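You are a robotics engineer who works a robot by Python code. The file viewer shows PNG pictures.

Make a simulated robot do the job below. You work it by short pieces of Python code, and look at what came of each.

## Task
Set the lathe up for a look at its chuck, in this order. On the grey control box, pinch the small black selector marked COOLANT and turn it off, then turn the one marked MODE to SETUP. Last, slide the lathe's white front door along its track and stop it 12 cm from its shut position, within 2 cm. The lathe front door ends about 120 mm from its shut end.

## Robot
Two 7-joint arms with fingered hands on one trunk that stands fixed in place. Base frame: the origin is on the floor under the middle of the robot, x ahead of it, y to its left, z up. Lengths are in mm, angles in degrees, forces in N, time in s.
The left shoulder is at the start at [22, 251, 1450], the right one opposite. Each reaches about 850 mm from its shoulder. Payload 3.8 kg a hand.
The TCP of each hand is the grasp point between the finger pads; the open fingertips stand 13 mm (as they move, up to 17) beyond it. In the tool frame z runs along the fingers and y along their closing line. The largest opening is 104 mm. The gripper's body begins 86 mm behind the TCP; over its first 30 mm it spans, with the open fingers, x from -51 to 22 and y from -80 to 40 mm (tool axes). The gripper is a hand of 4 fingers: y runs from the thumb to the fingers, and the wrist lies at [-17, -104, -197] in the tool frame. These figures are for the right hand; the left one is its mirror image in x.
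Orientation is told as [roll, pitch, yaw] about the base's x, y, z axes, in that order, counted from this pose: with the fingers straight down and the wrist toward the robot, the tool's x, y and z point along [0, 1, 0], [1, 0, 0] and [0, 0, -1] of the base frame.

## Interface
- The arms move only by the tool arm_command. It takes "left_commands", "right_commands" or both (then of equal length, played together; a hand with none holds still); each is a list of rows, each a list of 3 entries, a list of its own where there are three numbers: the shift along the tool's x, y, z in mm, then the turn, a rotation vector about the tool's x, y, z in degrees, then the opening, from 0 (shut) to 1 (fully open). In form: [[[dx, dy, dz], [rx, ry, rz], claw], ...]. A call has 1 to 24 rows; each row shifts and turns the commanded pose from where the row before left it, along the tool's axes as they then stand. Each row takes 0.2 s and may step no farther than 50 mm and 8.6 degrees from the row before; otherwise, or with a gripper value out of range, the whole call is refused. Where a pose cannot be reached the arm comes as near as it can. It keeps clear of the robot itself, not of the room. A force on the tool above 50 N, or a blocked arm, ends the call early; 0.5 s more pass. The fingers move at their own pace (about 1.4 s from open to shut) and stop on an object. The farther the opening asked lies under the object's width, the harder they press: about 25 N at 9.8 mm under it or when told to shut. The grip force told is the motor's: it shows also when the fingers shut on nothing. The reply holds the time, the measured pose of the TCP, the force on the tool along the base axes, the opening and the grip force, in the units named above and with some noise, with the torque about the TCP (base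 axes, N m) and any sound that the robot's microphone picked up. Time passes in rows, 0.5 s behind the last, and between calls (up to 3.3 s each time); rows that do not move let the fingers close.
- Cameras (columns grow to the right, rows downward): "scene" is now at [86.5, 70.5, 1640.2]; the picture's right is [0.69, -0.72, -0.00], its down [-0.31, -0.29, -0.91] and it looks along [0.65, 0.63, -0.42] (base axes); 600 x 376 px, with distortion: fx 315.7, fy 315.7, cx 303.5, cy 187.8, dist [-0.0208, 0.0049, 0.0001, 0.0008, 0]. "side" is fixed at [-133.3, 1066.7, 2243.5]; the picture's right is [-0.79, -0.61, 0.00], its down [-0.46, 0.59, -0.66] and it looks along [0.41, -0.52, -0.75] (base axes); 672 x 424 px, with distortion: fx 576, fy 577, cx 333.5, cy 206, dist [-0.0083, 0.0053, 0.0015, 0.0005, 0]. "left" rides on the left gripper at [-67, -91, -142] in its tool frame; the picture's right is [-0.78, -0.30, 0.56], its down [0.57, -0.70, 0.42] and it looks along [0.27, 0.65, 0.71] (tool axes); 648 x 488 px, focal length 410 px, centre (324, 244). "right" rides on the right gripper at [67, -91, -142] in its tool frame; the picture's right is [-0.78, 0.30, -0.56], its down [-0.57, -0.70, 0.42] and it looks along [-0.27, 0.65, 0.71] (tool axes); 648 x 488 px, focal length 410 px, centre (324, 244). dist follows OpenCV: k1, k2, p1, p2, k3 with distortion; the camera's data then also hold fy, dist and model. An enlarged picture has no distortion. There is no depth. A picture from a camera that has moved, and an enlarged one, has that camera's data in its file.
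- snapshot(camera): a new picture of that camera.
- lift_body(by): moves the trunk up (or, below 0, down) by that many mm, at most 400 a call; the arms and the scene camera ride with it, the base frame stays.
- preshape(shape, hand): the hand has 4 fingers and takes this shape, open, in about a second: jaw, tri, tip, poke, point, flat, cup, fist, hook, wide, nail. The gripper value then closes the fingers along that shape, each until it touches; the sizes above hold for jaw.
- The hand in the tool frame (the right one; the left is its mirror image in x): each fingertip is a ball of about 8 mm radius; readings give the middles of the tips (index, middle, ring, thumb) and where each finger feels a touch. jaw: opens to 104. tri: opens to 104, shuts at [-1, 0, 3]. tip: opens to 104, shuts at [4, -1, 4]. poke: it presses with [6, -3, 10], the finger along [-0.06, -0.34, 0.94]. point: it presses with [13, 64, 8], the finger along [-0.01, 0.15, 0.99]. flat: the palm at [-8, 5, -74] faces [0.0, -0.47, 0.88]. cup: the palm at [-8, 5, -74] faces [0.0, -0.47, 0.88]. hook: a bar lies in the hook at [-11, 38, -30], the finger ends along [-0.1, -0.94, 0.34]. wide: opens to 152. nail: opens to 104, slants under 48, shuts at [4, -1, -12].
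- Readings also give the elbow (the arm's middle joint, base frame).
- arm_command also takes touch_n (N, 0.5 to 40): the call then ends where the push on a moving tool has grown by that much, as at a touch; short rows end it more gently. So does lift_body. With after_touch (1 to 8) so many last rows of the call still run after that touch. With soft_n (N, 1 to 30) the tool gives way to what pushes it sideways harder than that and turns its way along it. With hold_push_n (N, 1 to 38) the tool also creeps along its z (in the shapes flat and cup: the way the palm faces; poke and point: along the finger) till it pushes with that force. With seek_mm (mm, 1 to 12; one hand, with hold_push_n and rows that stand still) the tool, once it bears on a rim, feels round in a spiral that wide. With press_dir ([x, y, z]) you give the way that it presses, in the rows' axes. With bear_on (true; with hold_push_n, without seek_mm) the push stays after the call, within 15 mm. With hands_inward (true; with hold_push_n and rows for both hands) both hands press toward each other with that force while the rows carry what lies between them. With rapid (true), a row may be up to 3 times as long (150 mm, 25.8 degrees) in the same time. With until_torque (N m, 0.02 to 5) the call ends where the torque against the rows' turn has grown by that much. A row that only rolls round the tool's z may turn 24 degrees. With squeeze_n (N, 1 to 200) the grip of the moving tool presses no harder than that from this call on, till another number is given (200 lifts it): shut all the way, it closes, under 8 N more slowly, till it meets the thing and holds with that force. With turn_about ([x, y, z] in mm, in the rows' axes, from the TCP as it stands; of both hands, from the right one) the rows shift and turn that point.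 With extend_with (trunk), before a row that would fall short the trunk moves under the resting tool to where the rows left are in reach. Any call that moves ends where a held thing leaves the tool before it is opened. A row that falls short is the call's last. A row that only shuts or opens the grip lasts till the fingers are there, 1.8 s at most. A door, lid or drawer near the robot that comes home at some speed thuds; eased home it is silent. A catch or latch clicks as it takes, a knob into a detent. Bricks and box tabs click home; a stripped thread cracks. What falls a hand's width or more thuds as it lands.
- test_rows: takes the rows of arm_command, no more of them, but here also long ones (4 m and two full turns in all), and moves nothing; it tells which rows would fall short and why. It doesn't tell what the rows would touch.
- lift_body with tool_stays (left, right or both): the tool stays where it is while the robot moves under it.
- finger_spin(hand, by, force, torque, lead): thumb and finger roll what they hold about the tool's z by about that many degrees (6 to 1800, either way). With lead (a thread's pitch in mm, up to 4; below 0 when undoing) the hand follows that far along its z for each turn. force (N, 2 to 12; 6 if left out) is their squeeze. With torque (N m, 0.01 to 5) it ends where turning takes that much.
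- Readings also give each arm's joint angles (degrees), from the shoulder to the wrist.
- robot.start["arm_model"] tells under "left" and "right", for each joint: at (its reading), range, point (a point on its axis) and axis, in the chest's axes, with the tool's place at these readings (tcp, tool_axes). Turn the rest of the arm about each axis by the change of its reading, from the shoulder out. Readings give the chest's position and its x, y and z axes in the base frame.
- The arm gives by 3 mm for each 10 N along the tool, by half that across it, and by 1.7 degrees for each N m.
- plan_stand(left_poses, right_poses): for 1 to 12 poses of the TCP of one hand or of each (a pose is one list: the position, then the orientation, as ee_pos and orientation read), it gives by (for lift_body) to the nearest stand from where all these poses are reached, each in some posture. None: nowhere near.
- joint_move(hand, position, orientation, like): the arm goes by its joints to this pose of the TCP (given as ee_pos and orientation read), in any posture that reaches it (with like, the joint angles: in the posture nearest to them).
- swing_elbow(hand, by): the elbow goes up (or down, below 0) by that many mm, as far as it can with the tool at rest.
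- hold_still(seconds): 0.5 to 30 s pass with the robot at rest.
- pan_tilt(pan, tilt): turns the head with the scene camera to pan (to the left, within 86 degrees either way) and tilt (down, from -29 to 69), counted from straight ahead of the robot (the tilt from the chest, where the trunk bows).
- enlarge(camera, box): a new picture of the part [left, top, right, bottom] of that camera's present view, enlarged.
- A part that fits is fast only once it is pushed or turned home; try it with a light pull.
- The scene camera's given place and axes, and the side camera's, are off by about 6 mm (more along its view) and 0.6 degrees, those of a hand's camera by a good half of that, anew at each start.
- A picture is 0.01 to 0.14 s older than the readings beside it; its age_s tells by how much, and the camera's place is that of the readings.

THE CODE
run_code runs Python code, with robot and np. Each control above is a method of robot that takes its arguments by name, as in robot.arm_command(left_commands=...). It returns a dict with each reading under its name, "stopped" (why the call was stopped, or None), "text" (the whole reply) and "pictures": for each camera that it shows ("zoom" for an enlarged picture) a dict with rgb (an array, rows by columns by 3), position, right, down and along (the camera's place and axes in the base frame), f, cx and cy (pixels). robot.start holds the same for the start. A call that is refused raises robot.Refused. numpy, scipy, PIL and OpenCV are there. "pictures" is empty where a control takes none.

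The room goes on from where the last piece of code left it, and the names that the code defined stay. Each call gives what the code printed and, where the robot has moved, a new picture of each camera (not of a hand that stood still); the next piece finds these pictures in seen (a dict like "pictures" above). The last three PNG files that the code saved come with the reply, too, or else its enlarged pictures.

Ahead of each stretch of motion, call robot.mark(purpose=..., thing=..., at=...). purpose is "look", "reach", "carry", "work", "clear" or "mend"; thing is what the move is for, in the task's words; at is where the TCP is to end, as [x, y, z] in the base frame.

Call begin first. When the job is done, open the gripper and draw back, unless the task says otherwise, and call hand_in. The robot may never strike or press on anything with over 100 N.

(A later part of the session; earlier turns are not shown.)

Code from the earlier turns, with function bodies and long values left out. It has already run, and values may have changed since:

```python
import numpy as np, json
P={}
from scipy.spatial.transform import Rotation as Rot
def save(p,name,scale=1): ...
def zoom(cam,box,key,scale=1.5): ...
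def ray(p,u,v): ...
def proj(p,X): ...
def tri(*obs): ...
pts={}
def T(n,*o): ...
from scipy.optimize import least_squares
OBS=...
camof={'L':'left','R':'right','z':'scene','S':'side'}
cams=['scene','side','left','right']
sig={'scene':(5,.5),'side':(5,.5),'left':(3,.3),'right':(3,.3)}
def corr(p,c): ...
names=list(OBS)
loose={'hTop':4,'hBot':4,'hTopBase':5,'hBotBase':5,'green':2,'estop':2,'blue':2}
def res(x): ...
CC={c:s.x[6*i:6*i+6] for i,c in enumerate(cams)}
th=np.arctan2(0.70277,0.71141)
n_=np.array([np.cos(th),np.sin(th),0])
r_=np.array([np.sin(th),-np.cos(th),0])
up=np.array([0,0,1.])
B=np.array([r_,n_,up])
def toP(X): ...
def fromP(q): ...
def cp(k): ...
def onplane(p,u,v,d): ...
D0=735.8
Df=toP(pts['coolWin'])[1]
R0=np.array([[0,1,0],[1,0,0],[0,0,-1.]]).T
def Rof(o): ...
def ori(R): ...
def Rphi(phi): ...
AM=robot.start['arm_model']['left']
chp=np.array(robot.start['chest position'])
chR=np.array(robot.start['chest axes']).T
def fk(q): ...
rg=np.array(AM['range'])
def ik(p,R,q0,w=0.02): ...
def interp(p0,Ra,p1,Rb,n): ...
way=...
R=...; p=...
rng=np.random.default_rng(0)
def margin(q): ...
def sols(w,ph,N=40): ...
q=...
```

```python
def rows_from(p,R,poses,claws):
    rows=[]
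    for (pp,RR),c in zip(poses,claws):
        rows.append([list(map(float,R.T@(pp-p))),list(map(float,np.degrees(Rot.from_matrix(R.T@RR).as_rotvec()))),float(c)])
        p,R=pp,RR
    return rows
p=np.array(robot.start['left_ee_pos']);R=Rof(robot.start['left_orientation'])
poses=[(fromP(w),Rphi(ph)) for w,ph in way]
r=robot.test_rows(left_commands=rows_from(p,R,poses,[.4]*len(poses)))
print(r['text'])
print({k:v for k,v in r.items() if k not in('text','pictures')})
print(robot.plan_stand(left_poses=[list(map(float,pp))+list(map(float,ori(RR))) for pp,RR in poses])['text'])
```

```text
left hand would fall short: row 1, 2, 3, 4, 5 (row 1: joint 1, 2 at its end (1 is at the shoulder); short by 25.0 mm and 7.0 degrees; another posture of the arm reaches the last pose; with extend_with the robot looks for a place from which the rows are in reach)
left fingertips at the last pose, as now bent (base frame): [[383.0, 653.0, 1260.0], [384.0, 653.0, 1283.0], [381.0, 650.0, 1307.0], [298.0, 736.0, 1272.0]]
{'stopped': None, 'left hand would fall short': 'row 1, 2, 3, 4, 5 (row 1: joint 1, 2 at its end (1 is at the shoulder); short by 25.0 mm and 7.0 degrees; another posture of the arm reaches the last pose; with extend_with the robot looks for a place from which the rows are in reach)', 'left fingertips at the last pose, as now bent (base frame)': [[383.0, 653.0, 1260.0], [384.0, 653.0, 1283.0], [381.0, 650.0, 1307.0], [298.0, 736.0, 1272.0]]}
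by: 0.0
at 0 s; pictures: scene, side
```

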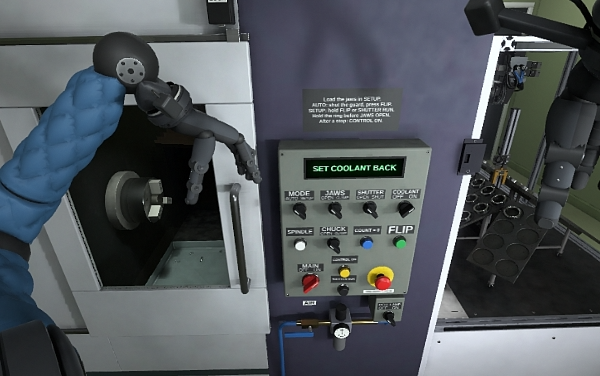

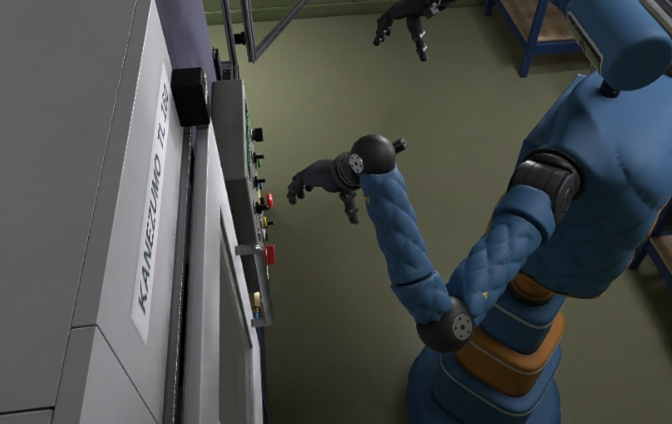

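```python
qs=np.array(robot.start['left_joint angles'])
for seed in ([40,9,-14,90,-13,-70,-100],[45,25,-40,95,0,-70,-75],[55,38,-62,95,5,-70,-60]):
    qg,e=ik(fromP((248,645,1294)),Rphi(-45),np.array(seed,float))
    print('goal',np.round(qg),round(e,2))
    for t in np.linspace(0,1,9):
        a,b,J=fk(qs+(qg-qs)*t)
        tips=[toP(a+b@np.array(v)) for v in ([-12,60,4],[35,60,0],[0,-60,1])]
        print('  ',round(t,2),np.round(toP(a)),'maxd',round(max(x[1] for x in tips)),'el',np.round(toP(J[3])),'wr',np.round(toP(J[5])))
    q=qg;p,R=fromP((248,645,1294)),Rphi(-45)
    for w,ph in way[1:]:
        for pp,RR in interp(p,R,fromP(w),Rphi(ph),8): q,e=ik(pp,RR,q)
        p,R=pp,RR
        print('      ',w,ph,np.round(q),round(e,1),'elbow',np.round(toP(fk(q)[2][3])))
```

```text
goal [ 35.   6. -17. 102. -18. -77. -98.] 0.0
   0.0 [-114.  583. 1421.] maxd 651 el [-385.  422. 1405.] wr [-199.  520. 1617.]
   0.12 [-131.  631. 1367.] maxd 697 el [-375.  416. 1353.] wr [-208.  552. 1561.]
   0.25 [-133.  667. 1309.] maxd 731 el [-351.  411. 1304.] wr [-198.  575. 1502.]
   0.38 [-115.  691. 1254.] maxd 750 el [-315.  406. 1262.] wr [-166.  589. 1445.]
   0.5 [ -74.  706. 1211.] maxd 757 el [-269.  401. 1227.] wr [-114.  591. 1398.]
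   0.62 [ -13.  711. 1188.] maxd 751 el [-215.  394. 1203.] wr [ -45.  580. 1365.]
   0.75 [  66.  706. 1192.] maxd 731 el [-156.  385. 1191.] wr [  33.  553. 1351.]
   0.88 [ 156.  686. 1228.] maxd 697 el [ -95.  373. 1191.] wr [ 113.  509. 1357.]
   1.0 [ 248.  645. 1294.] maxd 649 el [ -35.  355. 1202.] wr [ 186.  448. 1380.]
       (248, 710, 1294) -45 [  40.    9.  -14.   90.  -13.  -70. -100.] 0.0 elbow [ -34.  385. 1224.]
       (248, 710, 1294) 45 [ 27. -13.  16.  82.  -5.  11. -66.] 0.0 elbow [   3.  266. 1182.]
       (248, 670, 1294) 45 [ 22. -18.  14.  90.  -7.   9. -68.] 0.0 elbow [   2.  228. 1174.]
       (9.5, 670, 1294) 45 [ -6.   7.  22. 119.  10.  -0. -51.] 0.0 elbow [-204.  223. 1131.]
       (9.5, 710, 1294) 45 [ -1.  12.  22. 112.  11.   1. -50.] 0.0 elbow [-204.  260. 1137.]
       (9.5, 710, 1294) -45 [  8.  60.  -5. 123.  18. -65. -76.] 0.0 elbow [-325.  424. 1294.]
       (9.5, 670, 1294) -45 [  4.  60.  -4. 131.  14. -71. -73.] 0.0 elbow [-331.  416. 1288.]
       (-135, 670, 1270) 0 [-41.  37.  41. 126.  32. -11. -70.] 0.0 elbow [-415.  234. 1252.]
       (-135, 730, 1270) 0 [-36.  46.  37. 114.  34.  -8. -69.] 0.0 elbow [-411.  289. 1267.]
       (-255, 730, 1270) 0 [-66.  51.  54. 104.  32.  16. -52.] 0.0 elbow [-465.  264. 1361.]
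goal [ 46.  25. -41. 102.  -4. -82. -75.] 0.0
   0.0 [-114.  583. 1421.] maxd 651 el [-385.  422. 1405.] wr [-199.  520. 1617.]
   0.12 [-122.  624. 1370.] maxd 691 el [-374.  422. 1365.] wr [-196.  551. 1567.]
   0.25 [-115.  655. 1317.] maxd 719 el [-353.  423. 1328.] wr [-175.  574. 1516.]
   0.38 [ -91.  678. 1268.] maxd 737 el [-323.  427. 1296.] wr [-137.  587. 1467.]
   0.5 [ -49.  692. 1232.] maxd 744 el [-284.  432. 1270.] wr [ -83.  589. 1427.]
   0.62 [   9.  699. 1214.] maxd 739 el [-239.  437. 1253.] wr [ -18.  576. 1399.]
   0.75 [  81.  696. 1218.] maxd 723 el [-189.  441. 1245.] wr [  54.  548. 1382.]
   0.88 [ 163.  680. 1245.] maxd 692 el [-138.  442. 1246.] wr [ 124.  505. 1377.]
   1.0 [ 248.  645. 1294.] maxd 649 el [ -86.  440. 1257.] wr [ 186.  448. 1380.]
       (248, 710, 1294) -45 [ 49.  27. -38.  90.  -0. -72. -78.] 0.0 elbow [ -87.  453. 1274.]
       (248, 710, 1294) 45 [ 29. -19.  23.  82. -40.  13. -38.] 0.0 elbow [  25.  251. 1193.]
       (248, 670, 1294) 45 [ 24. -23.  20.  90. -41.  12. -39.] 0.0 elbow [  22.  213. 1186.]
       (9.5, 670, 1294) 45 [ -6.   7.  21. 119. -24.  -0. -18.] 0.0 elbow [-205.  223. 1131.]
       (9.5, 710, 1294) 45 [ -1.  11.  22. 112. -23.   1. -16.] 0.0 elbow [-201.  259. 1136.]
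       (9.5, 710, 1294) -45 [ 14.  72. -18. 123.  17. -61. -63.] 0.0 elbow [-342.  443. 1353.]
       (9.5, 670, 1294) -45 [ 10.  73. -17. 131.  14. -67. -58.] 0.0 elbow [-349.  440. 1357.]
       (-135, 670, 1270) 0 [-44.  39.  40. 126.  17. -10. -54.] 0.0 elbow [-423.  239. 1264.]
       (-135, 730, 1270) 0 [-38.  48.  37. 114.  19.  -7. -52.] 0.0 elbow [-416.  292. 1276.]
       (-255, 730, 1270) 0 [-63.  50.  54. 104.  23.  15. -45.] 0.0 elbow [-463.  260. 1351.]
goal [ 59.  35. -60. 102.   5. -82. -59.] 0.0
   0.0 [-114.  583. 1421.] maxd 651 el [-385.  422. 1405.] wr [-199.  520. 1617.]
   0.12 [-114.  620. 1370.] maxd 686 el [-373.  425. 1371.] wr [-188.  551. 1570.]
   0.25 [ -99.  647. 1320.] maxd 711 el [-351.  431. 1341.] wr [-160.  573. 1522.]
   0.38 [ -68.  666. 1276.] maxd 726 el [-321.  440. 1315.] wr [-116.  585. 1478.]
   0.5 [ -22.  679. 1243.] maxd 730 el [-283.  450. 1297.] wr [ -59.  584. 1442.]
   0.62 [  36.  684. 1228.] maxd 725 el [-241.  461. 1288.] wr [   7.  568. 1416.]
   0.75 [ 103.  683. 1232.] maxd 709 el [-196.  470. 1288.] wr [  74.  538. 1399.]
   0.88 [ 175.  671. 1255.] maxd 683 el [-149.  477. 1298.] wr [ 135.  497. 1389.]
   1.0 [ 248.  645. 1294.] maxd 649 el [-105.  481. 1317.] wr [ 186.  448. 1380.]
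       (248, 710, 1294) -45 [ 61.  36. -59.  90.   8. -71. -63.] 0.0 elbow [-107.  487. 1329.]
       (248, 710, 1294) 45 [ 33.  23. -33.  82. -82. -44.  52.] 0.0 elbow [-114.  401. 1208.]
       (248, 670, 1294) 45 [ 29.  22. -33.  90. -80. -47.  46.] 0.0 elbow [-121.  385. 1194.]
       (9.5, 670, 1294) 45 [-11.  55. -10. 119. -76. -51.  63.] 0.0 elbow [-355.  367. 1257.]
       (9.5, 710, 1294) 45 [ -6.  55. -10. 112. -76. -47.  67.] 0.0 elbow [-343.  381. 1259.]
       (9.5, 710, 1294) -45 [ 24.  78. -31. 123.  17. -59. -55.] 0.0 elbow [-345.  451. 1385.]
       (9.5, 670, 1294) -45 [ 22.  79. -32. 131.  14. -65. -50.] 0.0 elbow [-350.  449. 1390.]
       (-135, 670, 1270) 0 [ 24. 109. -76. 126. -65. -60.  64.] 0.0 elbow [-403.  395. 1524.]
       (-135, 730, 1270) 0 [ 25. 105. -71. 114. -66. -50.  70.] 0.0 elbow [-400.  406. 1504.]
       (-255, 730, 1270) 0 [ 22. 113. -83. 105. -83. -61.  95.] 0.0 elbow [-405.  386. 1543.]
at 0 s; pictures: none, as the robot has not moved
```

```python
p0=np.array(robot.start['left_ee_pos']);Ra=Rof(robot.start['left_orientation'])
def bez(P0,P1,P2,t): return (1-t)**2*P0+2*t*(1-t)*P1+t*t*P2
def path(ctrl,Rm,n=16,end=(248,645,1294),ph=-45):
    out=[];Rb=Rphi(ph)
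    for k in range(1,n+1):
        t=k/n
        if Rm is None: RR=interp(p0,Ra,p0,Rb,n)[k-1][1]
        else:
            A=Ra@Rot.from_rotvec(t*Rot.from_matrix(Ra.T@Rm).as_rotvec()).as_matrix()
            Bm=Rm@Rot.from_rotvec(t*Rot.from_matrix(Rm.T@Rb).as_rotvec()).as_matrix()
            RR=A@Rot.from_rotvec(t*Rot.from_matrix(A.T@Bm).as_rotvec()).as_matrix()
        out.append((bez(p0,fromP(ctrl),fromP(end),t),RR))
    return out
rest=[(fromP(w),Rphi(ph)) for w,ph in way[1:8]]
for ctrl in [(60,600,1200),(-60,600,1200),(100,600,1400),(200,600,1420),(60,560,1100),(-100,600,1300)]:
    for nm,Rm in [('none',None),('p90',Rphi(90)),('p45',Rphi(45)),('p0',Rphi(0))]:
        ps=path(ctrl,Rm)
        q=qs.copy()
        for pp,RR in ps: q,e=ik(pp,RR,q)
        t=robot.test_rows(left_commands=rows_from(p0,Ra,ps+rest,[.4]*23))['text'].split('\n')[0]
        print(ctrl,nm,np.round(q),round(e),t[:130])
```

```text
(60, 600, 1200) none [-66. 147.  47. 105.  29. -62. -12.] 15 every row is in reach
(60, 600, 1200) p90 [ 55.  32. -54. 102.   2. -82. -63.] 0 left hand would fall short: row 3, 4, 5, 6, 7, 8, 9, 10, 11 (row 3: joint 4 at its end (1 is at the shoulder); short by 8.0 mm and
(60, 600, 1200) p45 [-66. 147.  47. 105.  29. -62. -12.] 15 left hand would fall short: row 4, 5, 6, 7, 8 (row 4: joint 4 at its end (1 is at the shoulder); short by 21.0 mm and 7.0 degrees;
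(60, 600, 1200) p0 [-66. 147.  47. 105.  29. -62. -12.] 15 every row is in reach
(-60, 600, 1200) none [-66. 147.  47. 105.  29. -62. -12.] 15 every row is in reach
(-60, 600, 1200) p90 [ 42.  21. -34. 102.  -8. -81. -81.] 0 left hand would fall short: row 3, 4, 5, 6, 7, 8, 9, 10, 11, 12, 13 (row 3: joint 4 at its end (1 is at the shoulder); short by 7.
(-60, 600, 1200) p45 [ 47.  26. -43. 102.  -3. -82. -73.] 0 left hand would fall short: row 4, 5, 6, 7, 8, 9, 10, 11, 16, 17, 18, 19, 20 (row 4: joint 4 at its end (1 is at the shoulder); sh
(-60, 600, 1200) p0 [-66. 147.  47. 105.  29. -62. -12.] 15 left hand would fall short: row 5, 6, 7, 8 (row 5: joint 4 at its end (1 is at the shoulder); short by 17.0 mm and 7.0 degrees; an
(100, 600, 1400) none [-66. 147.  47. 105.  29. -62. -12.] 15 left hand would fall short: row 15, 16, 17, 18, 19, 20 (row 15: joint 1, 2 at its end (1 is at the shoulder); short by 4.0 mm and 
(100, 600, 1400) p90 [-66. 147.  47. 105.  29. -62. -12.] 15 left hand would fall short: row 4, 5, 6, 7, 8, 9, 10, 16, 17, 18, 19, 20 (row 4: joint 4 at its end (1 is at the shoulder); short 
(100, 600, 1400) p45 [-66. 147.  47. 105.  29. -62. -12.] 15 every row is in reach
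(100, 600, 1400) p0 [-66. 147.  47. 105.  29. -62. -12.] 15 left hand would fall short: row 16, 17, 18, 19, 20 (row 16: joint 1, 2 at its end (1 is at the shoulder); short by 20.0 mm and 5.0
(200, 600, 1420) none [-66. 147.  47. 105.  29. -62. -12.] 15 left hand would fall short: row 15, 16, 17, 18, 19, 20 (row 15: joint 1, 2 at its end (1 is at the shoulder); short by 17.0 mm and
(200, 600, 1420) p90 [-66. 147.  47. 105.  29. -62. -12.] 15 every row is in reach
(200, 600, 1420) p45 [-66. 147.  47. 105.  29. -62. -12.] 15 every row is in reach
(200, 600, 1420) p0 [-66. 147.  47. 105.  29. -62. -12.] 15 left hand would fall short: row 15, 16, 17, 18, 19, 20 (row 15: joint 1, 2 at its end (1 is at the shoulder); short by 6.0 mm and 
(60, 560, 1100) none [-66. 147.  47. 105.  29. -62. -12.] 15 every row is in reach
(60, 560, 1100) p90 [ 48.  27. -44. 102.  -3. -82. -72.] 0 left hand would fall short: row 3, 4, 5, 6, 7, 8, 9, 10, 11, 12 (row 3: joint 4 at its end (1 is at the shoulder); short by 28.0 m
(60, 560, 1100) p45 [-66. 147.  47. 105.  29. -62. -12.] 15 left hand would fall short: row 3, 4, 5, 6, 7, 8, 9, 10, 11, 12, 13, 14, 15, 16, 17, 18, 19, 20 (row 3: joint 4 at its end (1 is a
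(60, 560, 1100) p0 [-66. 147.  47. 105.  29. -62. -12.] 15 left hand would fall short: row 4, 5, 6 (row 4: joint 4 at its end (1 is at the shoulder); short by 14.0 mm and 4.0 degrees; anoth
(-100, 600, 1300) none [-66. 147.  47. 105.  29. -62. -12.] 15 left hand would fall short: row 16, 17, 18, 19, 20 (row 16: joint 1, 2 at its end (1 is at the shoulder); short by 28.0 mm and 5.0
(-100, 600, 1300) p90 [ 39.  15. -27. 102. -12. -80. -88.] 0 left hand would fall short: row 4, 5, 6, 7, 8, 9, 10, 11, 12, 13, 14 (row 4: joint 4 at its end (1 is at the shoulder); short by 1
(-100, 600, 1300) p45 [ 46.  26. -41. 102.  -4. -82. -74.] 0 left hand would fall short: row 4, 5, 6, 7, 8, 9, 10, 11, 12 (row 4: joint 4 at its end (1 is at the shoulder); short by 9.0 mm an
(-100, 600, 1300) p0 [-66. 147.  47. 105.  29. -62. -12.] 15 left hand would fall short: row 5, 6, 7, 8, 9, 10 (row 5: joint 4 at its end (1 is at the shoulder); short by 8.0 mm and 5.0 degre
at 0 s; pictures: scene, side
```

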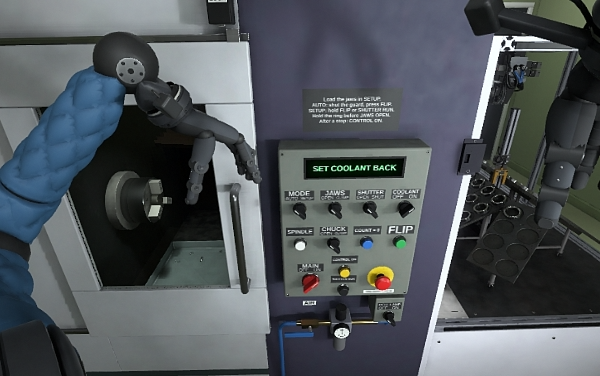

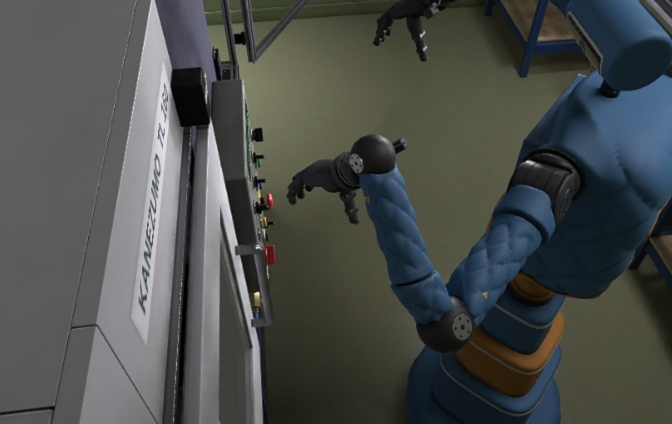

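```python
def show(r,h='left'):
    print('stopped',r.get('stopped'),'t',r['time'])
    p=np.array(r[h+'_ee_pos']);R=Rof(r[h+'_orientation'])
    y=B@R[:,1];z=B@R[:,2]
    print(' panel pos',np.round(toP(p),1),'phi',round(np.degrees(np.arctan2(y[2],y[0])),1),'z',np.round(z,3))
    print(' F(panel)',np.round(toP(r[h+'_ft_force']),1),'T',np.round(toP(r[h+'_wrist_torque']),2),'w',r[h+'_width'],'grip',r[h+'_gripper_force'])
    print(' tips',r[h+'_fingertips'],'q',r[h+'_joint angles'],'elbow',np.round(toP(r[h+'_elbow'])))
    for k in r:
        if k not in robot.start and k not in('pictures',): print(' ',k,r[k])
ps=path((60,600,1200),None,end=(248,655,1294))
rest2=[(fromP(w),Rphi(ph)) for w,ph in way[1:9]]
print(robot.test_rows(left_commands=rows_from(p0,Ra,ps+rest2,[.4]*24))['text'].split('\n')[0])
rows=rows_from(p0,Ra,ps,np.linspace(.95,.4,16))
print(max(np.linalg.norm(x[0]) for x in rows),max(np.linalg.norm(x[1]) for x in rows))
t=robot.test_rows(left_commands=rows)['text']
if 'every row' in t:
    robot.mark(purpose='reach',thing='COOLANT selector',at=[float(x) for x in fromP((248,655,1294))])
    r=robot.preshape(shape='tip',hand='left'); show(r)
    r=robot.arm_command(left_commands=rows); show(r)
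    cmd=ps[-1]
    print(r['text'])
```

```text
every row is in reach
33.999906999755744 7.5141450952351425
at 0 s; pictures: scene, side
```

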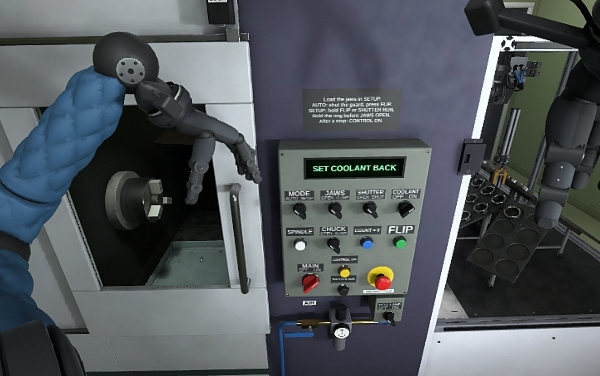

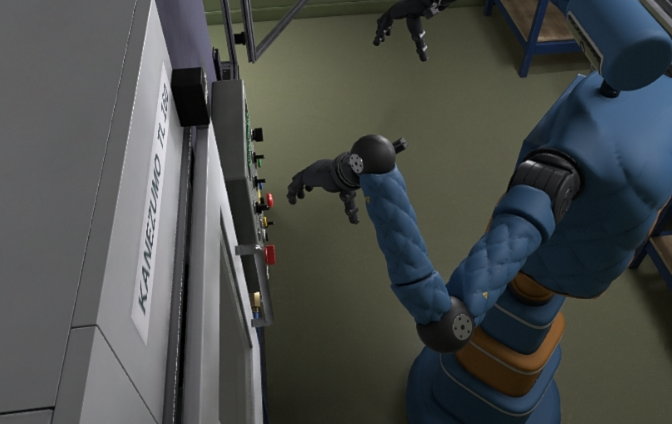

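```python
print(t)
for n in (16,18,20,24):
  for ctrl in [(60,600,1200),(40,600,1170),(0,600,1150),(60,580,1120),(-60,600,1200)]:
    ps=path(ctrl,None,n=n,end=(248,655,1294))
    print(n,ctrl,robot.test_rows(left_commands=rows_from(p0,Ra,ps,np.linspace(.95,.4,n)))['text'].split('\n')[0][:200])
```

```text
left hand would fall short: row 15, 16 (row 15: joint 1, 2 at its end (1 is at the shoulder); short by 14.0 mm and 4.0 degrees; another posture of the arm reaches the last pose; with extend_with the robot looks for a place from which the rows are in reach)
left fingertips at the last pose, as now bent (base frame): [[665.0, 262.0, 1245.0], [678.0, 250.0, 1261.0], [687.0, 235.0, 1278.0], [610.0, 314.0, 1338.0]]
16 (60, 600, 1200) left hand would fall short: row 15, 16 (row 15: joint 1, 2 at its end (1 is at the shoulder); short by 14.0 mm and 4.0 degrees; another posture of the arm reaches the last pose; with extend_with the r
16 (40, 600, 1170) left hand would fall short: row 15, 16 (row 15: joint 1, 2 at its end (1 is at the shoulder); short by 15.0 mm and 4.0 degrees; another posture of the arm reaches the last pose; with extend_with the r
16 (0, 600, 1150) left hand would fall short: row 15, 16 (row 15: joint 1, 2 at its end (1 is at the shoulder); short by 10.0 mm and 2.0 degrees; another posture of the arm reaches the last pose; with extend_with the r
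16 (60, 580, 1120) left hand would fall short: row 14, 15, 16 (row 14: joint 1, 2 at its end (1 is at the shoulder); short by 6.0 mm and 2.0 degrees; another posture of the arm reaches the last pose; with extend_with th
16 (-60, 600, 1200) left hand would fall short: row 16 (row 16: joint 1, 2 at its end (1 is at the shoulder); short by 31.0 mm and 6.0 degrees; another posture of the arm reaches the last pose; with extend_with the robot
18 (60, 600, 1200) left hand would fall short: row 17, 18 (row 17: joint 1, 2 at its end (1 is at the shoulder); short by 16.0 mm and 5.0 degrees; another posture of the arm reaches the last pose; with extend_with the r
18 (40, 600, 1170) left hand would fall short: row 17, 18 (row 17: joint 1, 2 at its end (1 is at the shoulder); short by 18.0 mm and 4.0 degrees; another posture of the arm reaches the last pose; with extend_with the r
18 (0, 600, 1150) left hand would fall short: row 17, 18 (row 17: joint 1, 2 at its end (1 is at the shoulder); short by 11.0 mm and 2.0 degrees; another posture of the arm reaches the last pose; with extend_with the r
18 (60, 580, 1120) left hand would fall short: row 16, 17, 18 (row 16: joint 1, 2 at its end (1 is at the shoulder); short by 13.0 mm and 3.0 degrees; another posture of the arm reaches the last pose; with extend_with t
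18 (-60, 600, 1200) left hand would fall short: row 18 (row 18: joint 1, 2 at its end (1 is at the shoulder); short by 33.0 mm and 6.0 degrees; another posture of the arm reaches the last pose; with extend_with the robot
20 (60, 600, 1200) left hand would fall short: row 19, 20 (row 19: joint 1, 2 at its end (1 is at the shoulder); short by 19.0 mm and 5.0 degrees; another posture of the arm reaches the last pose; with extend_with the r
20 (40, 600, 1170) left hand would fall short: row 19, 20 (row 19: joint 1, 2 at its end (1 is at the shoulder); short by 21.0 mm and 5.0 degrees; another posture of the arm reaches the last pose; with extend_with the r
20 (0, 600, 1150) left hand would fall short: row 19, 20 (row 19: joint 1, 2 at its end (1 is at the shoulder); short by 16.0 mm and 4.0 degrees; another posture of the arm reaches the last pose; with extend_with the r
20 (60, 580, 1120) left hand would fall short: row 18, 19, 20 (row 18: joint 1, 2 at its end (1 is at the shoulder); short by 18.0 mm and 5.0 degrees; another posture of the arm reaches the last pose; with extend_with t
20 (-60, 600, 1200) left hand would fall short: row 20 (row 20: joint 1, 2 at its end (1 is at the shoulder); short by 33.0 mm and 6.0 degrees; another posture of the arm reaches the last pose; with extend_with the robot
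24 (60, 600, 1200) left hand would fall short: row 22, 23, 24 (row 22: joint 1, 2 at its end (1 is at the shoulder); short by 5.0 mm and 1.0 degrees; another posture of the arm reaches the last pose; with extend_with th
24 (40, 600, 1170) left hand would fall short: row 22, 23, 24 (row 22: joint 1, 2 at its end (1 is at the shoulder); short by 6.0 mm and 1.0 degrees; another posture of the arm reaches the last pose; with extend_with th
24 (0, 600, 1150) left hand would fall short: row 23, 24 (row 23: joint 1, 2 at its end (1 is at the shoulder); short by 22.0 mm and 5.0 degrees; another posture of the arm reaches the last pose; with extend_with the r
24 (60, 580, 1120) left hand would fall short: row 21, 22, 23 (row 21: joint 1, 2 at its end (1 is at the shoulder); short by 8.0 mm and 2.0 degrees; another posture of the arm reaches the last pose; with extend_with th
24 (-60, 600, 1200) left hand would fall short: row 23, 24 (row 23: joint 1, 2 at its end (1 is at the shoulder); short by 6.0 mm and 1.0 degrees; another posture of the arm reaches the last pose; with extend_with the ro
at 0 s; pictures: scene, side
```

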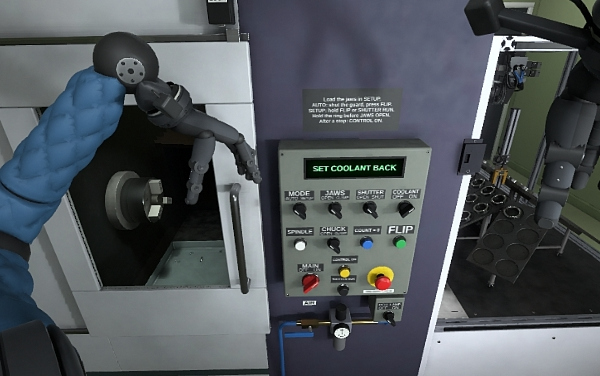

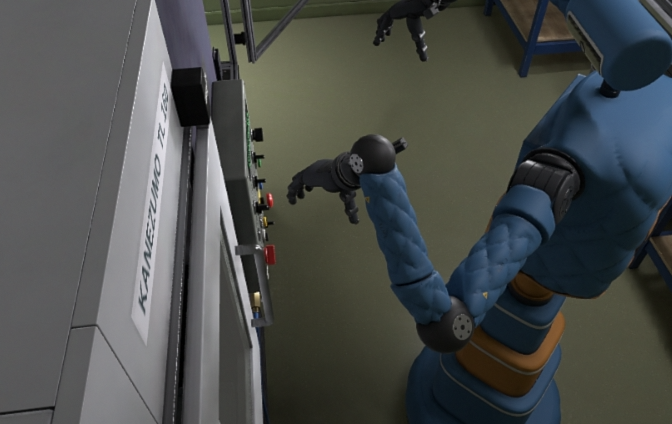

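```python
import time
def jac(q):
    R=np.eye(3);t=np.zeros(3);A=[];O=[]
    for i in range(7):
        ax=np.array(AM['axis'][i]);ax=ax/np.linalg.norm(ax);p=np.array(AM['point'][i])
        O.append(chp+chR@(R@p+t));A.append(chR@R@ax)
        Ri=Rot.from_rotvec(ax*np.radians(q[i]-AM['at'][i])).as_matrix()
        t=t+R@(p-Ri@p);R=R@Ri
    X=chp+chR@(R@np.array(AM['tcp'])+t);RR=chR@R@np.array(AM['tool_axes']).T
    return X,RR,np.array([np.r_[np.cross(a,X-o),a*200] for a,o in zip(A,O)]).T
def ikf(p,R,q):
    q=q.copy()
    for _ in range(3):
        X,RR,J=jac(q);e=np.r_[p-X,Rot.from_matrix(R@RR.T).as_rotvec()*200]
        q+=np.degrees(J.T@np.linalg.solve(J@J.T+np.eye(6)*4,e))
    return q
t0=time.time();cand=[]
tipsL=np.array([[-12,66,12],[51,66,5],[0,-69,10]])
for i in range(500):
    ctrl=(rng.uniform(-120,200),rng.uniform(580,680),rng.uniform(1150,1450))
    Rm=Rphi(rng.uniform(20,110))@Rot.from_rotvec(np.radians(rng.uniform(-45,45,3)*[1,1,0])).as_matrix()
    ps=path(ctrl,Rm,n=20,end=(248,655,1294));q=qs.copy();m=99;dm=0
    for pp,RR in ps:
        q=ikf(pp,RR,q);m=min(m,margin(q));dm=max(dm,max((pp+RR@v)@n_ for v in tipsL))
    rw=rows_from(p0,Ra,ps,[.4]*20)
    if m>3 and q[0]>0 and dm<690:
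        cand.append((sum(np.linalg.norm(x[0]) for x in rw),sum(np.linalg.norm(x[1]) for x in rw),max(np.linalg.norm(x[1]) for x in rw),m,dm,ctrl,Rm,q))
print(time.time()-t0,len(cand))
cand.sort(key=lambda c:c[0]+3*c[1])
for c in cand[:12]:
    ps=path(c[5],c[6],n=20,end=(248,655,1294))
    print(np.round(c[:5],1),np.round(c[5]),np.round(c[7]),robot.test_rows(left_commands=rows_from(p0,Ra,ps,np.linspace(.95,.4,20)))['text'].split('\n')[0][:110])
```

```text
48.189825773239136 54
[392.4 138.2   8.6  10.2 679.9] [   9.  642. 1339.] [ 59.  35. -59. 100.   5. -80. -60.] left hand would fall short: row 20 (row 20: joint 1, 2 at its end (1 is at the shoulder); short by 13.0 mm and
[394.  143.3  10.1   6.3 674.6] [-110.  618. 1433.] [ 57.  34. -57. 100.   4. -80. -62.] every row is in reach
[409.7 139.8   8.6   5.1 672.3] [  51.  613. 1242.] [ 57.  34. -56. 100.   4. -81. -62.] every row is in reach
[401.7 143.8   8.9   7.7 677.1] [-119.  640. 1377.] [ 51.  30. -47. 100.  -0. -81. -69.] every row is in reach
[390.2 148.2  10.4   3.7 677.4] [  -4.  630. 1361.] [ 57.  34. -57. 100.   5. -80. -61.] every row is in reach
[389.4 148.8   9.4   9.  672.5] [  41.  621. 1384.] [ 56.  33. -55. 100.   3. -81. -63.] every row is in reach
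[391.  149.   11.2   3.8 672.9] [ -46.  632. 1394.] [ 50.  29. -46. 100.  -1. -81. -70.] every row is in reach
[416.5 140.6   9.    4.4 669.9] [  94.  594. 1218.] [ 58.  34. -59. 100.   5. -80. -60.] every row is in reach
[391.5 149.2  10.1   9.5 676. ] [ -13.  645. 1383.] [ 52.  31. -49. 100.   1. -81. -68.] every row is in reach
[397.2 147.5   9.9   3.6 686.9] [ -55.  662. 1383.] [ 57.  34. -56. 100.   4. -81. -62.] every row is in reach
[413.9 142.9   8.8  15.3 677.5] [ 137.  645. 1212.] [ 57.  34. -57. 100.   4. -80. -62.] every row is in reach
[430.9 137.8   9.9   6.1 676.5] [ -38.  620. 1221.] [ 55.  32. -53. 100.   3. -81. -64.] every row is in reach
at 0 s; pictures: scene, side
```

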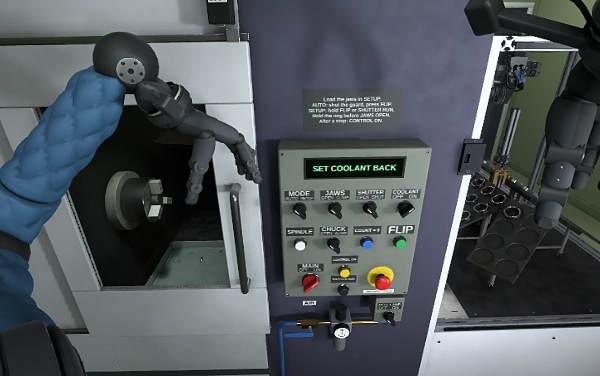

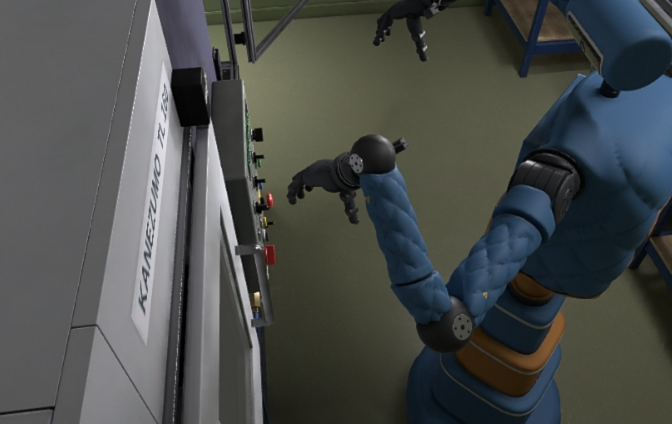

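```python
c=cand[10]
ps=path(c[5],c[6],n=21,end=(248,655,1294))
rows=rows_from(p0,Ra,ps,np.linspace(.95,.4,21))
print(max(np.linalg.norm(x[0]) for x in rows),max(np.linalg.norm(x[1]) for x in rows))
t=robot.test_rows(left_commands=rows)['text'];print(t)
t2=robot.test_rows(left_commands=rows_from(p0,Ra,ps+rest[:2],[.4]*23))['text'];print(t2)
if 'every row' in t and 'every row' in t2:
    robot.mark(purpose='reach',thing='COOLANT selector',at=[float(x) for x in fromP((248,655,1294))])
    r=robot.preshape(shape='tip',hand='left'); show(r)
    r=robot.arm_command(left_commands=rows); show(r)
    cmd=ps[-1]
    print(r['text'])
```

```text
30.771345874665542 8.38193648344527
every row is in reach
left fingertips at the last pose, as now bent (base frame): [[665.0, 261.0, 1246.0], [678.0, 250.0, 1261.0], [687.0, 235.0, 1278.0], [611.0, 314.0, 1338.0]]
every row is in reach
left fingertips at the last pose, as now bent (base frame): [[716.0, 288.0, 1329.0], [706.0, 300.0, 1346.0], [691.0, 309.0, 1363.0], [650.0, 353.0, 1254.0]]
stopped None t 0.9
 panel pos [-114.   587.  1418.2] phi -0.1 z [ 0.    -0.002 -1.   ]
 F(panel) [ 0.1 -0.1  0.2] T [-0.01 -0.    0.03] w 98.4 grip 0.0
 tips [[-11.9, 58.1, 3.6], [11.1, -3.1, -41.0], [29.9, -6.4, -48.7], [-0.3, -59.3, 1.7]] q [-11.3, 78.0, 56.2, 118.0, 86.2, -99.8, 18.1] elbow [-386.  421. 1404.]
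stopped None t 6.2
 panel pos [ 248.3  654.2 1295.1] phi -45.1 z [-0.002  1.    -0.002]
 F(panel) [-0.   0.4  0.5] T [0.01 0.04 0.03] w 40.6 grip 0.0
 tips [[-9.4, 28.7, 4.9], [12.0, -4.1, -46.2], [29.3, -7.0, -53.9], [-0.3, -28.8, 2.6]] q [56.4, 33.6, -55.9, 101.1, 3.8, -81.5, -62.1] elbow [-104.  478. 1307.]
  left joints allow a turn about the tool's z of [150.0, -220.0]
time: 6.2
left_ee_pos: [639.9, 283.1, 1295.1]
left_orientation: [89.8, 45.1, -45.4]
left_ft_force: [0.3, 0.3, 0.5]
left_wrist_torque: [0.03, 0.02, 0.03]
left_width: 40.6
left_gripper_force: 0.0
left_shape: tip
left_fingertips: [[-9.4, 28.7, 4.9], [12.0, -4.1, -46.2], [29.3, -7.0, -53.9], [-0.3, -28.8, 2.6]]
left_joint angles: [56.4, 33.6, -55.9, 101.1, 3.8, -81.5, -62.1]
left_elbow: [267.2, 410.1, 1306.8]
right_ee_pos: [455.0, 76.8, 1499.6]
right_orientation: [-0.2, 0.1, 0.2]
right_ft_force: [0.0, 0.5, -0.6]
right_wrist_torque: [0.01, -0.02, 0.01]
right_width: 103.6
right_gripper_force: 0.0
right_shape: jaw
right_fingertips: [[12.0, 58.4, 2.4], [-11.0, 60.0, 3.9], [-34.8, 58.7, 0.2], [0.3, -59.9, 0.7]]
right_joint angles: [126.1, 1.1, -87.9, 80.4, -91.5, 91.8, -100.9]
right_elbow: [282.2, -226.9, 1641.9]
left joints allow a turn about the tool's z of: [150.0, -220.0]
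trunk travel left (down, up): [-600.0, 156.0]
chest position: [6.4, 1.0, 1451.5]
chest axes: [[1.0, -0.0001, -0.0087], [0.0001, 1.0, -0.0009], [0.0087, 0.0009, 1.0]]
head pan, tilt: [43.8, 24.9]
at 6 s; pictures: scene, left, side
```

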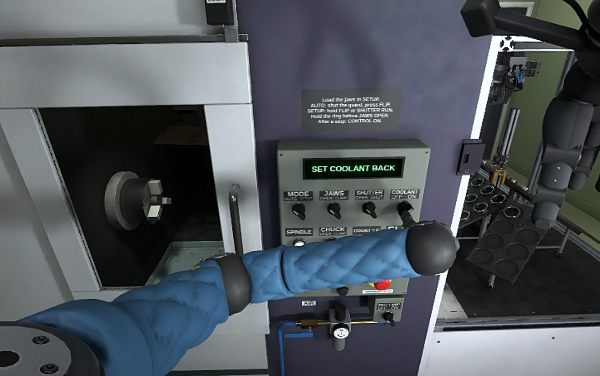

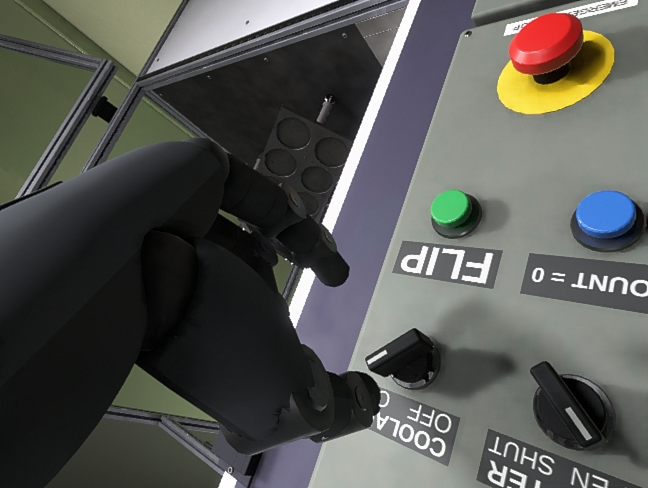

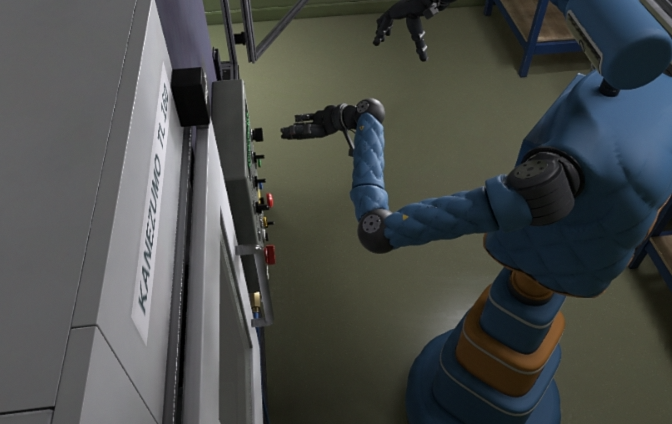

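```python
P['L2']=seen['left']; P['sc2']=seen['scene']; P['sd2']=seen['side']
zoom('left',[300,220,520,470],'LC2')
zoom('right',[0,0,200,200],'RC2')
zoom('side',[235,100,335,170],'SC2')
for n in ['flipTL','flipBL','flipTR','flipBR','coolBL','coolTL','coolWin','coolWout','shutBR']:
    print(n,np.round(proj(P['LC2'],pts[n])))
```

```text
LC2 {'position': array([ 461.4,  263.6, 1311.3]), 'right': array([-0.1351,  0.9304, -0.3407]), 'down': array([0.2393, 0.3644, 0.8999]), 'along': array([ 0.9615,  0.0401, -0.2719]), 'f': np.float64(801.0), 'cx': np.float64(156.1), 'cy': np.float64(46.8), 'age_s': np.float64(0.021), 'rgb': (488, 648, 3)}
RC2 {'position': array([ 362.8,  145.5, 1643.7]), 'right': array([ 0.2998, -0.7752,  0.5561]), 'down': array([-0.701 , -0.5743, -0.4227]), 'along': array([ 0.647 , -0.2632, -0.7157]), 'f': np.float64(1001.2), 'cx': np.float64(790.6), 'cy': np.float64(595.4), 'age_s': np.float64(0.049), 'rgb': (488, 648, 3)}
SC2 {'position': array([-133.3, 1066.7, 2243.5]), 'right': array([-0.7894, -0.6139,  0.    ]), 'down': array([-0.4591,  0.5903, -0.6639]), 'along': array([ 0.4076, -0.5241, -0.7478]), 'f': np.float64(3473.7), 'cx': np.float64(628.8), 'cy': np.float64(639.0), 'age_s': np.float64(0.12), 'rgb': (422, 672, 3)}
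flipTL [465. 140.]
flipBL [483.  66.]
flipTR [271. 109.]
flipBR [291.  47.]
coolBL [401. 393.]
coolTL [377. 489.]
coolWin [257. 264.]
coolWout [222. 284.]
shutBR [455. 413.]
at 6 s; pictures: 090_zoom.png, 091_zoom.png, 092_zoom.png
```

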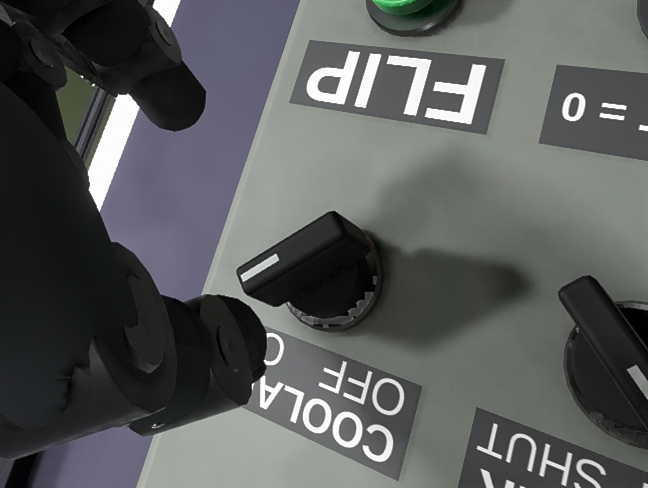

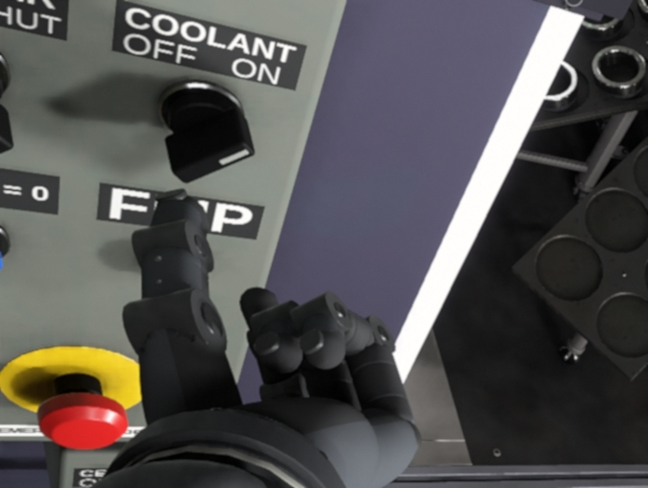

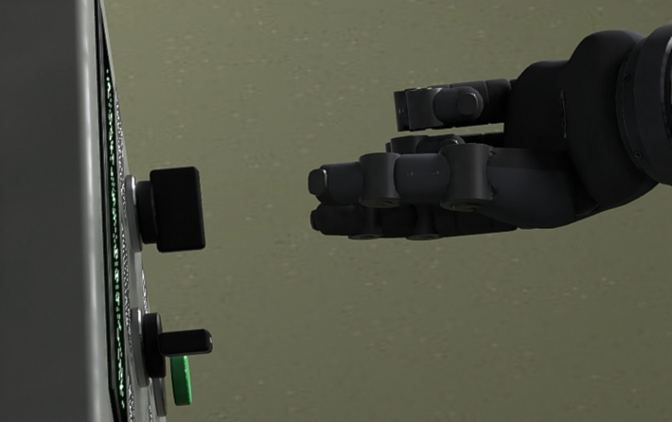

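```python
def corr(p,c):
    q=dict(p);A=np.array([p['right'],p['down'],p['along']],float).T
    A2=A@Rot.from_rotvec(np.radians(c[3:])).as_matrix()
    q['position']=np.array(p['position'])+A@c[:3]
    q['right'],q['down'],q['along']=A2.T
    return q
for n,uv in dict(flipTL=(487,135),flipBL=(505,60),flipTR=(290,102),flipBR=(309,41),coolBL=(422,387),coolTL=(401,480),coolWin=(277,257),coolWout=(243,277),shutBR=(477,408)).items():
    OBS[n].append(('LC2',)+uv)
def tipsof(r,h='left'):
    return np.array(r[h+'_ee_pos'])+np.array(r[h+'_fingertips'])@Rof(r[h+'_orientation']).T
tp=tipsof(r)
for k in ['LC2','RC2','SC2']: print(k,[np.round(proj(P[k],x)) for x in tp[[0,3]]])
KN=[(tp[0],'LC2',176,100,5),(tp[3],'LC2',234,338,6),(tp[0],'SC2',331,219,4),(tp[3],'SC2',329,183,4),(tp[3],'RC2',180,211,4),(tp[0],'RC2',258,305,4)]
def bundle():
    global CC
    names=list(OBS)
    X0=np.array([tri(*[(P[k],u,v) for k,u,v in OBS[n]])[0] for n in names])
    keys={o[0] for n in names for o in OBS[n]}|{k[1] for k in KN}
    def res(x):
        C={c:x[6*i:6*i+6] for i,c in enumerate(cams)};X=x[24:].reshape(-1,3);r=[]
        Q={k:corr(P[k],C[camof[k[0]]]) for k in keys}
        for c in cams: r+=list(C[c][:3]/sig[c][0])+list(C[c][3:]/sig[c][1])
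        for n,Xi in zip(names,X):
            for k,u,v in OBS[n]: r+=list((proj(Q[k],Xi)-[u,v])/(1.5*loose.get(n,1)))
        for Xi,k,u,v,sg in KN: r+=list((proj(Q[k],Xi)-[u,v])/sg)
        return np.array(r)
    s=least_squares(res,np.r_[np.zeros(24),X0.ravel()],loss='soft_l1')
    CC={c:s.x[6*i:6*i+6] for i,c in enumerate(cams)}
    print({c:np.round(v,2) for c,v in CC.items()}, s.cost, np.round(s.fun[-2*len(KN):],1))
    for n,X in zip(names,s.x[24:].reshape(-1,3)): pts[n]=X; print(n,np.round(toP(X),1))
bundle()
```

```text
LC2 [array([161.,  95.]), array([205., 329.])]
RC2 [array([260., 311.]), array([181., 226.])]
SC2 [array([307., 213.]), array([309., 180.])]
{'scene': array([ 3.15,  1.87, -4.49, -0.12, -0.27,  0.73]), 'side': array([-1.33, -0.74,  1.33,  0.05, -0.38,  0.37]), 'left': array([-3.43, -0.72,  3.78, -0.06, -0.21, -0.04]), 'right': array([ 1.11,  0.56, -1.51, -0.32, -0.06, -0.01])} 20.741915433664037 [ 0.4 -0.4 -1.3  0.2 -0.3  0.1  0.7  0.9  0.1  2.1  0.4 -0.2]
flipTL [ 216.9  740.  1239.3]
flipBL [ 217.   739.9 1215.9]
flipTR [ 282.3  740.2 1239.1]
flipBR [ 282.5  740.1 1215.9]
coolBL [ 217.3  740.1 1310.5]
coolTL [ 217.5  740.6 1334. ]
coolBR [ 283.3  740.8 1310. ]
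coolTR [ 282.6  739.3 1334.6]
modeTR [  43.2  740.  1334.6]
modeBR [  43.   740.2 1310.7]
jawsTL [  57.   739.3 1335.2]
jawsBL [  57.1  739.8 1311.2]
shutBR [ 203.2  740.3 1310.4]
shutTR [ 203.2  740.6 1334.1]
modeWin [   7.7  709.9 1292.9]
modeWout [-2.0000e-01  7.1030e+02  1.3009e+03]
coolWin [ 252.5  710.5 1292.3]
coolWout [ 261.3  710.9 1300.1]
green [ 249.5  726.1 1196.1]
blue [ 168.7  724.5 1197.1]
estop [ 213.1  709.2 1089.3]
doorBR [-87.8 778.7 842.1]
doorSeam [ -86.3  779.5 1019.2]
lowR [-107.5  794.8  654.6]
hTop [-137.8  730.3 1330.5]
hBot [-136.   734.5 1053.8]
hTopBase [-135.7  775.6 1329.7]
hBotBase [-137.9  774.6 1048.7]
screwBR [ 286.   744.2 1025.2]
at 6 s; pictures: none, as the robot has not moved
```

```python
OFF=np.array([-4,-0.5,0])
def pinch(a,d,z,ph):
    R=Rphi(ph); return (fromP((a,d,z))-R@OFF,R)
def go(poses,claws,**kw):
    global cmd,r
    rows=rows_from(cmd[0],cmd[1],poses,claws)
    r=robot.arm_command(left_commands=rows,**kw); show(r)
    if r['stopped'] is None: cmd=poses[-1]
    else: cmd=(np.array(r['left_ee_pos']),Rof(r['left_orientation']))
    return r
def mark(p,t,pose): robot.mark(purpose=p,thing=t,at=[round(float(x),1) for x in pose[0]])
CA,CZ=250.3,1290.5
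ps=[pinch(CA,d,CZ,-45) for d in (675,693,705,711,714.5)]
mark('reach','COOLANT selector',ps[-1])
go(ps,[.38,.35,.32,.3,.3])
zoom('left',[200,200,440,440],'LC3')
zoom('right',[20,0,160,140],'RC3')
zoom('side',[235,100,335,170],'SC3')
```

```text
stopped None t 8.3
 panel pos [ 254.   712.2 1294.6] phi -45.1 z [ 0.003  1.    -0.   ]
 F(panel) [ 0.4 -0.8 -0.5] T [0.01 0.   0.02] w 30.1 grip 0.2
 tips [[-9.0, 23.0, 3.8], [10.3, -2.4, -45.5], [29.3, -7.0, -53.9], [-0.3, -23.8, 2.8]] q [59.0, 33.8, -54.6, 89.7, 6.8, -71.5, -65.7] elbow [-102.  483. 1322.]
  left joints allow a turn about the tool's z of [110.0, -170.0]
LC3 {'position': array([ 507. ,  300.2, 1310.6]), 'right': array([-0.1348,  0.931 , -0.3393]), 'down': array([0.2384, 0.3628, 0.9009]), 'along': array([ 0.9617,  0.0406, -0.2708]), 'f': np.float64(834.3), 'cx': np.float64(332.1), 'cy': np.float64(89.5), 'age_s': np.float64(0.034), 'rgb': (488, 648, 3)}
RC3 {'position': array([ 362.5,  145.4, 1644.2]), 'right': array([ 0.2998, -0.7751,  0.5562]), 'down': array([-0.701 , -0.5743, -0.4226]), 'along': array([ 0.647 , -0.2633, -0.7156]), 'f': np.float64(1430.3), 'cx': np.float64(1129.4), 'cy': np.float64(850.5), 'age_s': np.float64(0.029), 'rgb': (488, 648, 3)}
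SC3 {'position': array([-133.3, 1066.7, 2243.5]), 'right': array([-0.7894, -0.6139,  0.    ]), 'down': array([-0.4591,  0.5903, -0.6639]), 'along': array([ 0.4076, -0.5241, -0.7478]), 'f': np.float64(3473.7), 'cx': np.float64(628.8), 'cy': np.float64(639.0), 'age_s': np.float64(0.1), 'rgb': (422, 672, 3)}
at 8 s; pictures: scene, left, side, 094_zoom.png, 095_zoom.png, 096_zoom.png
```

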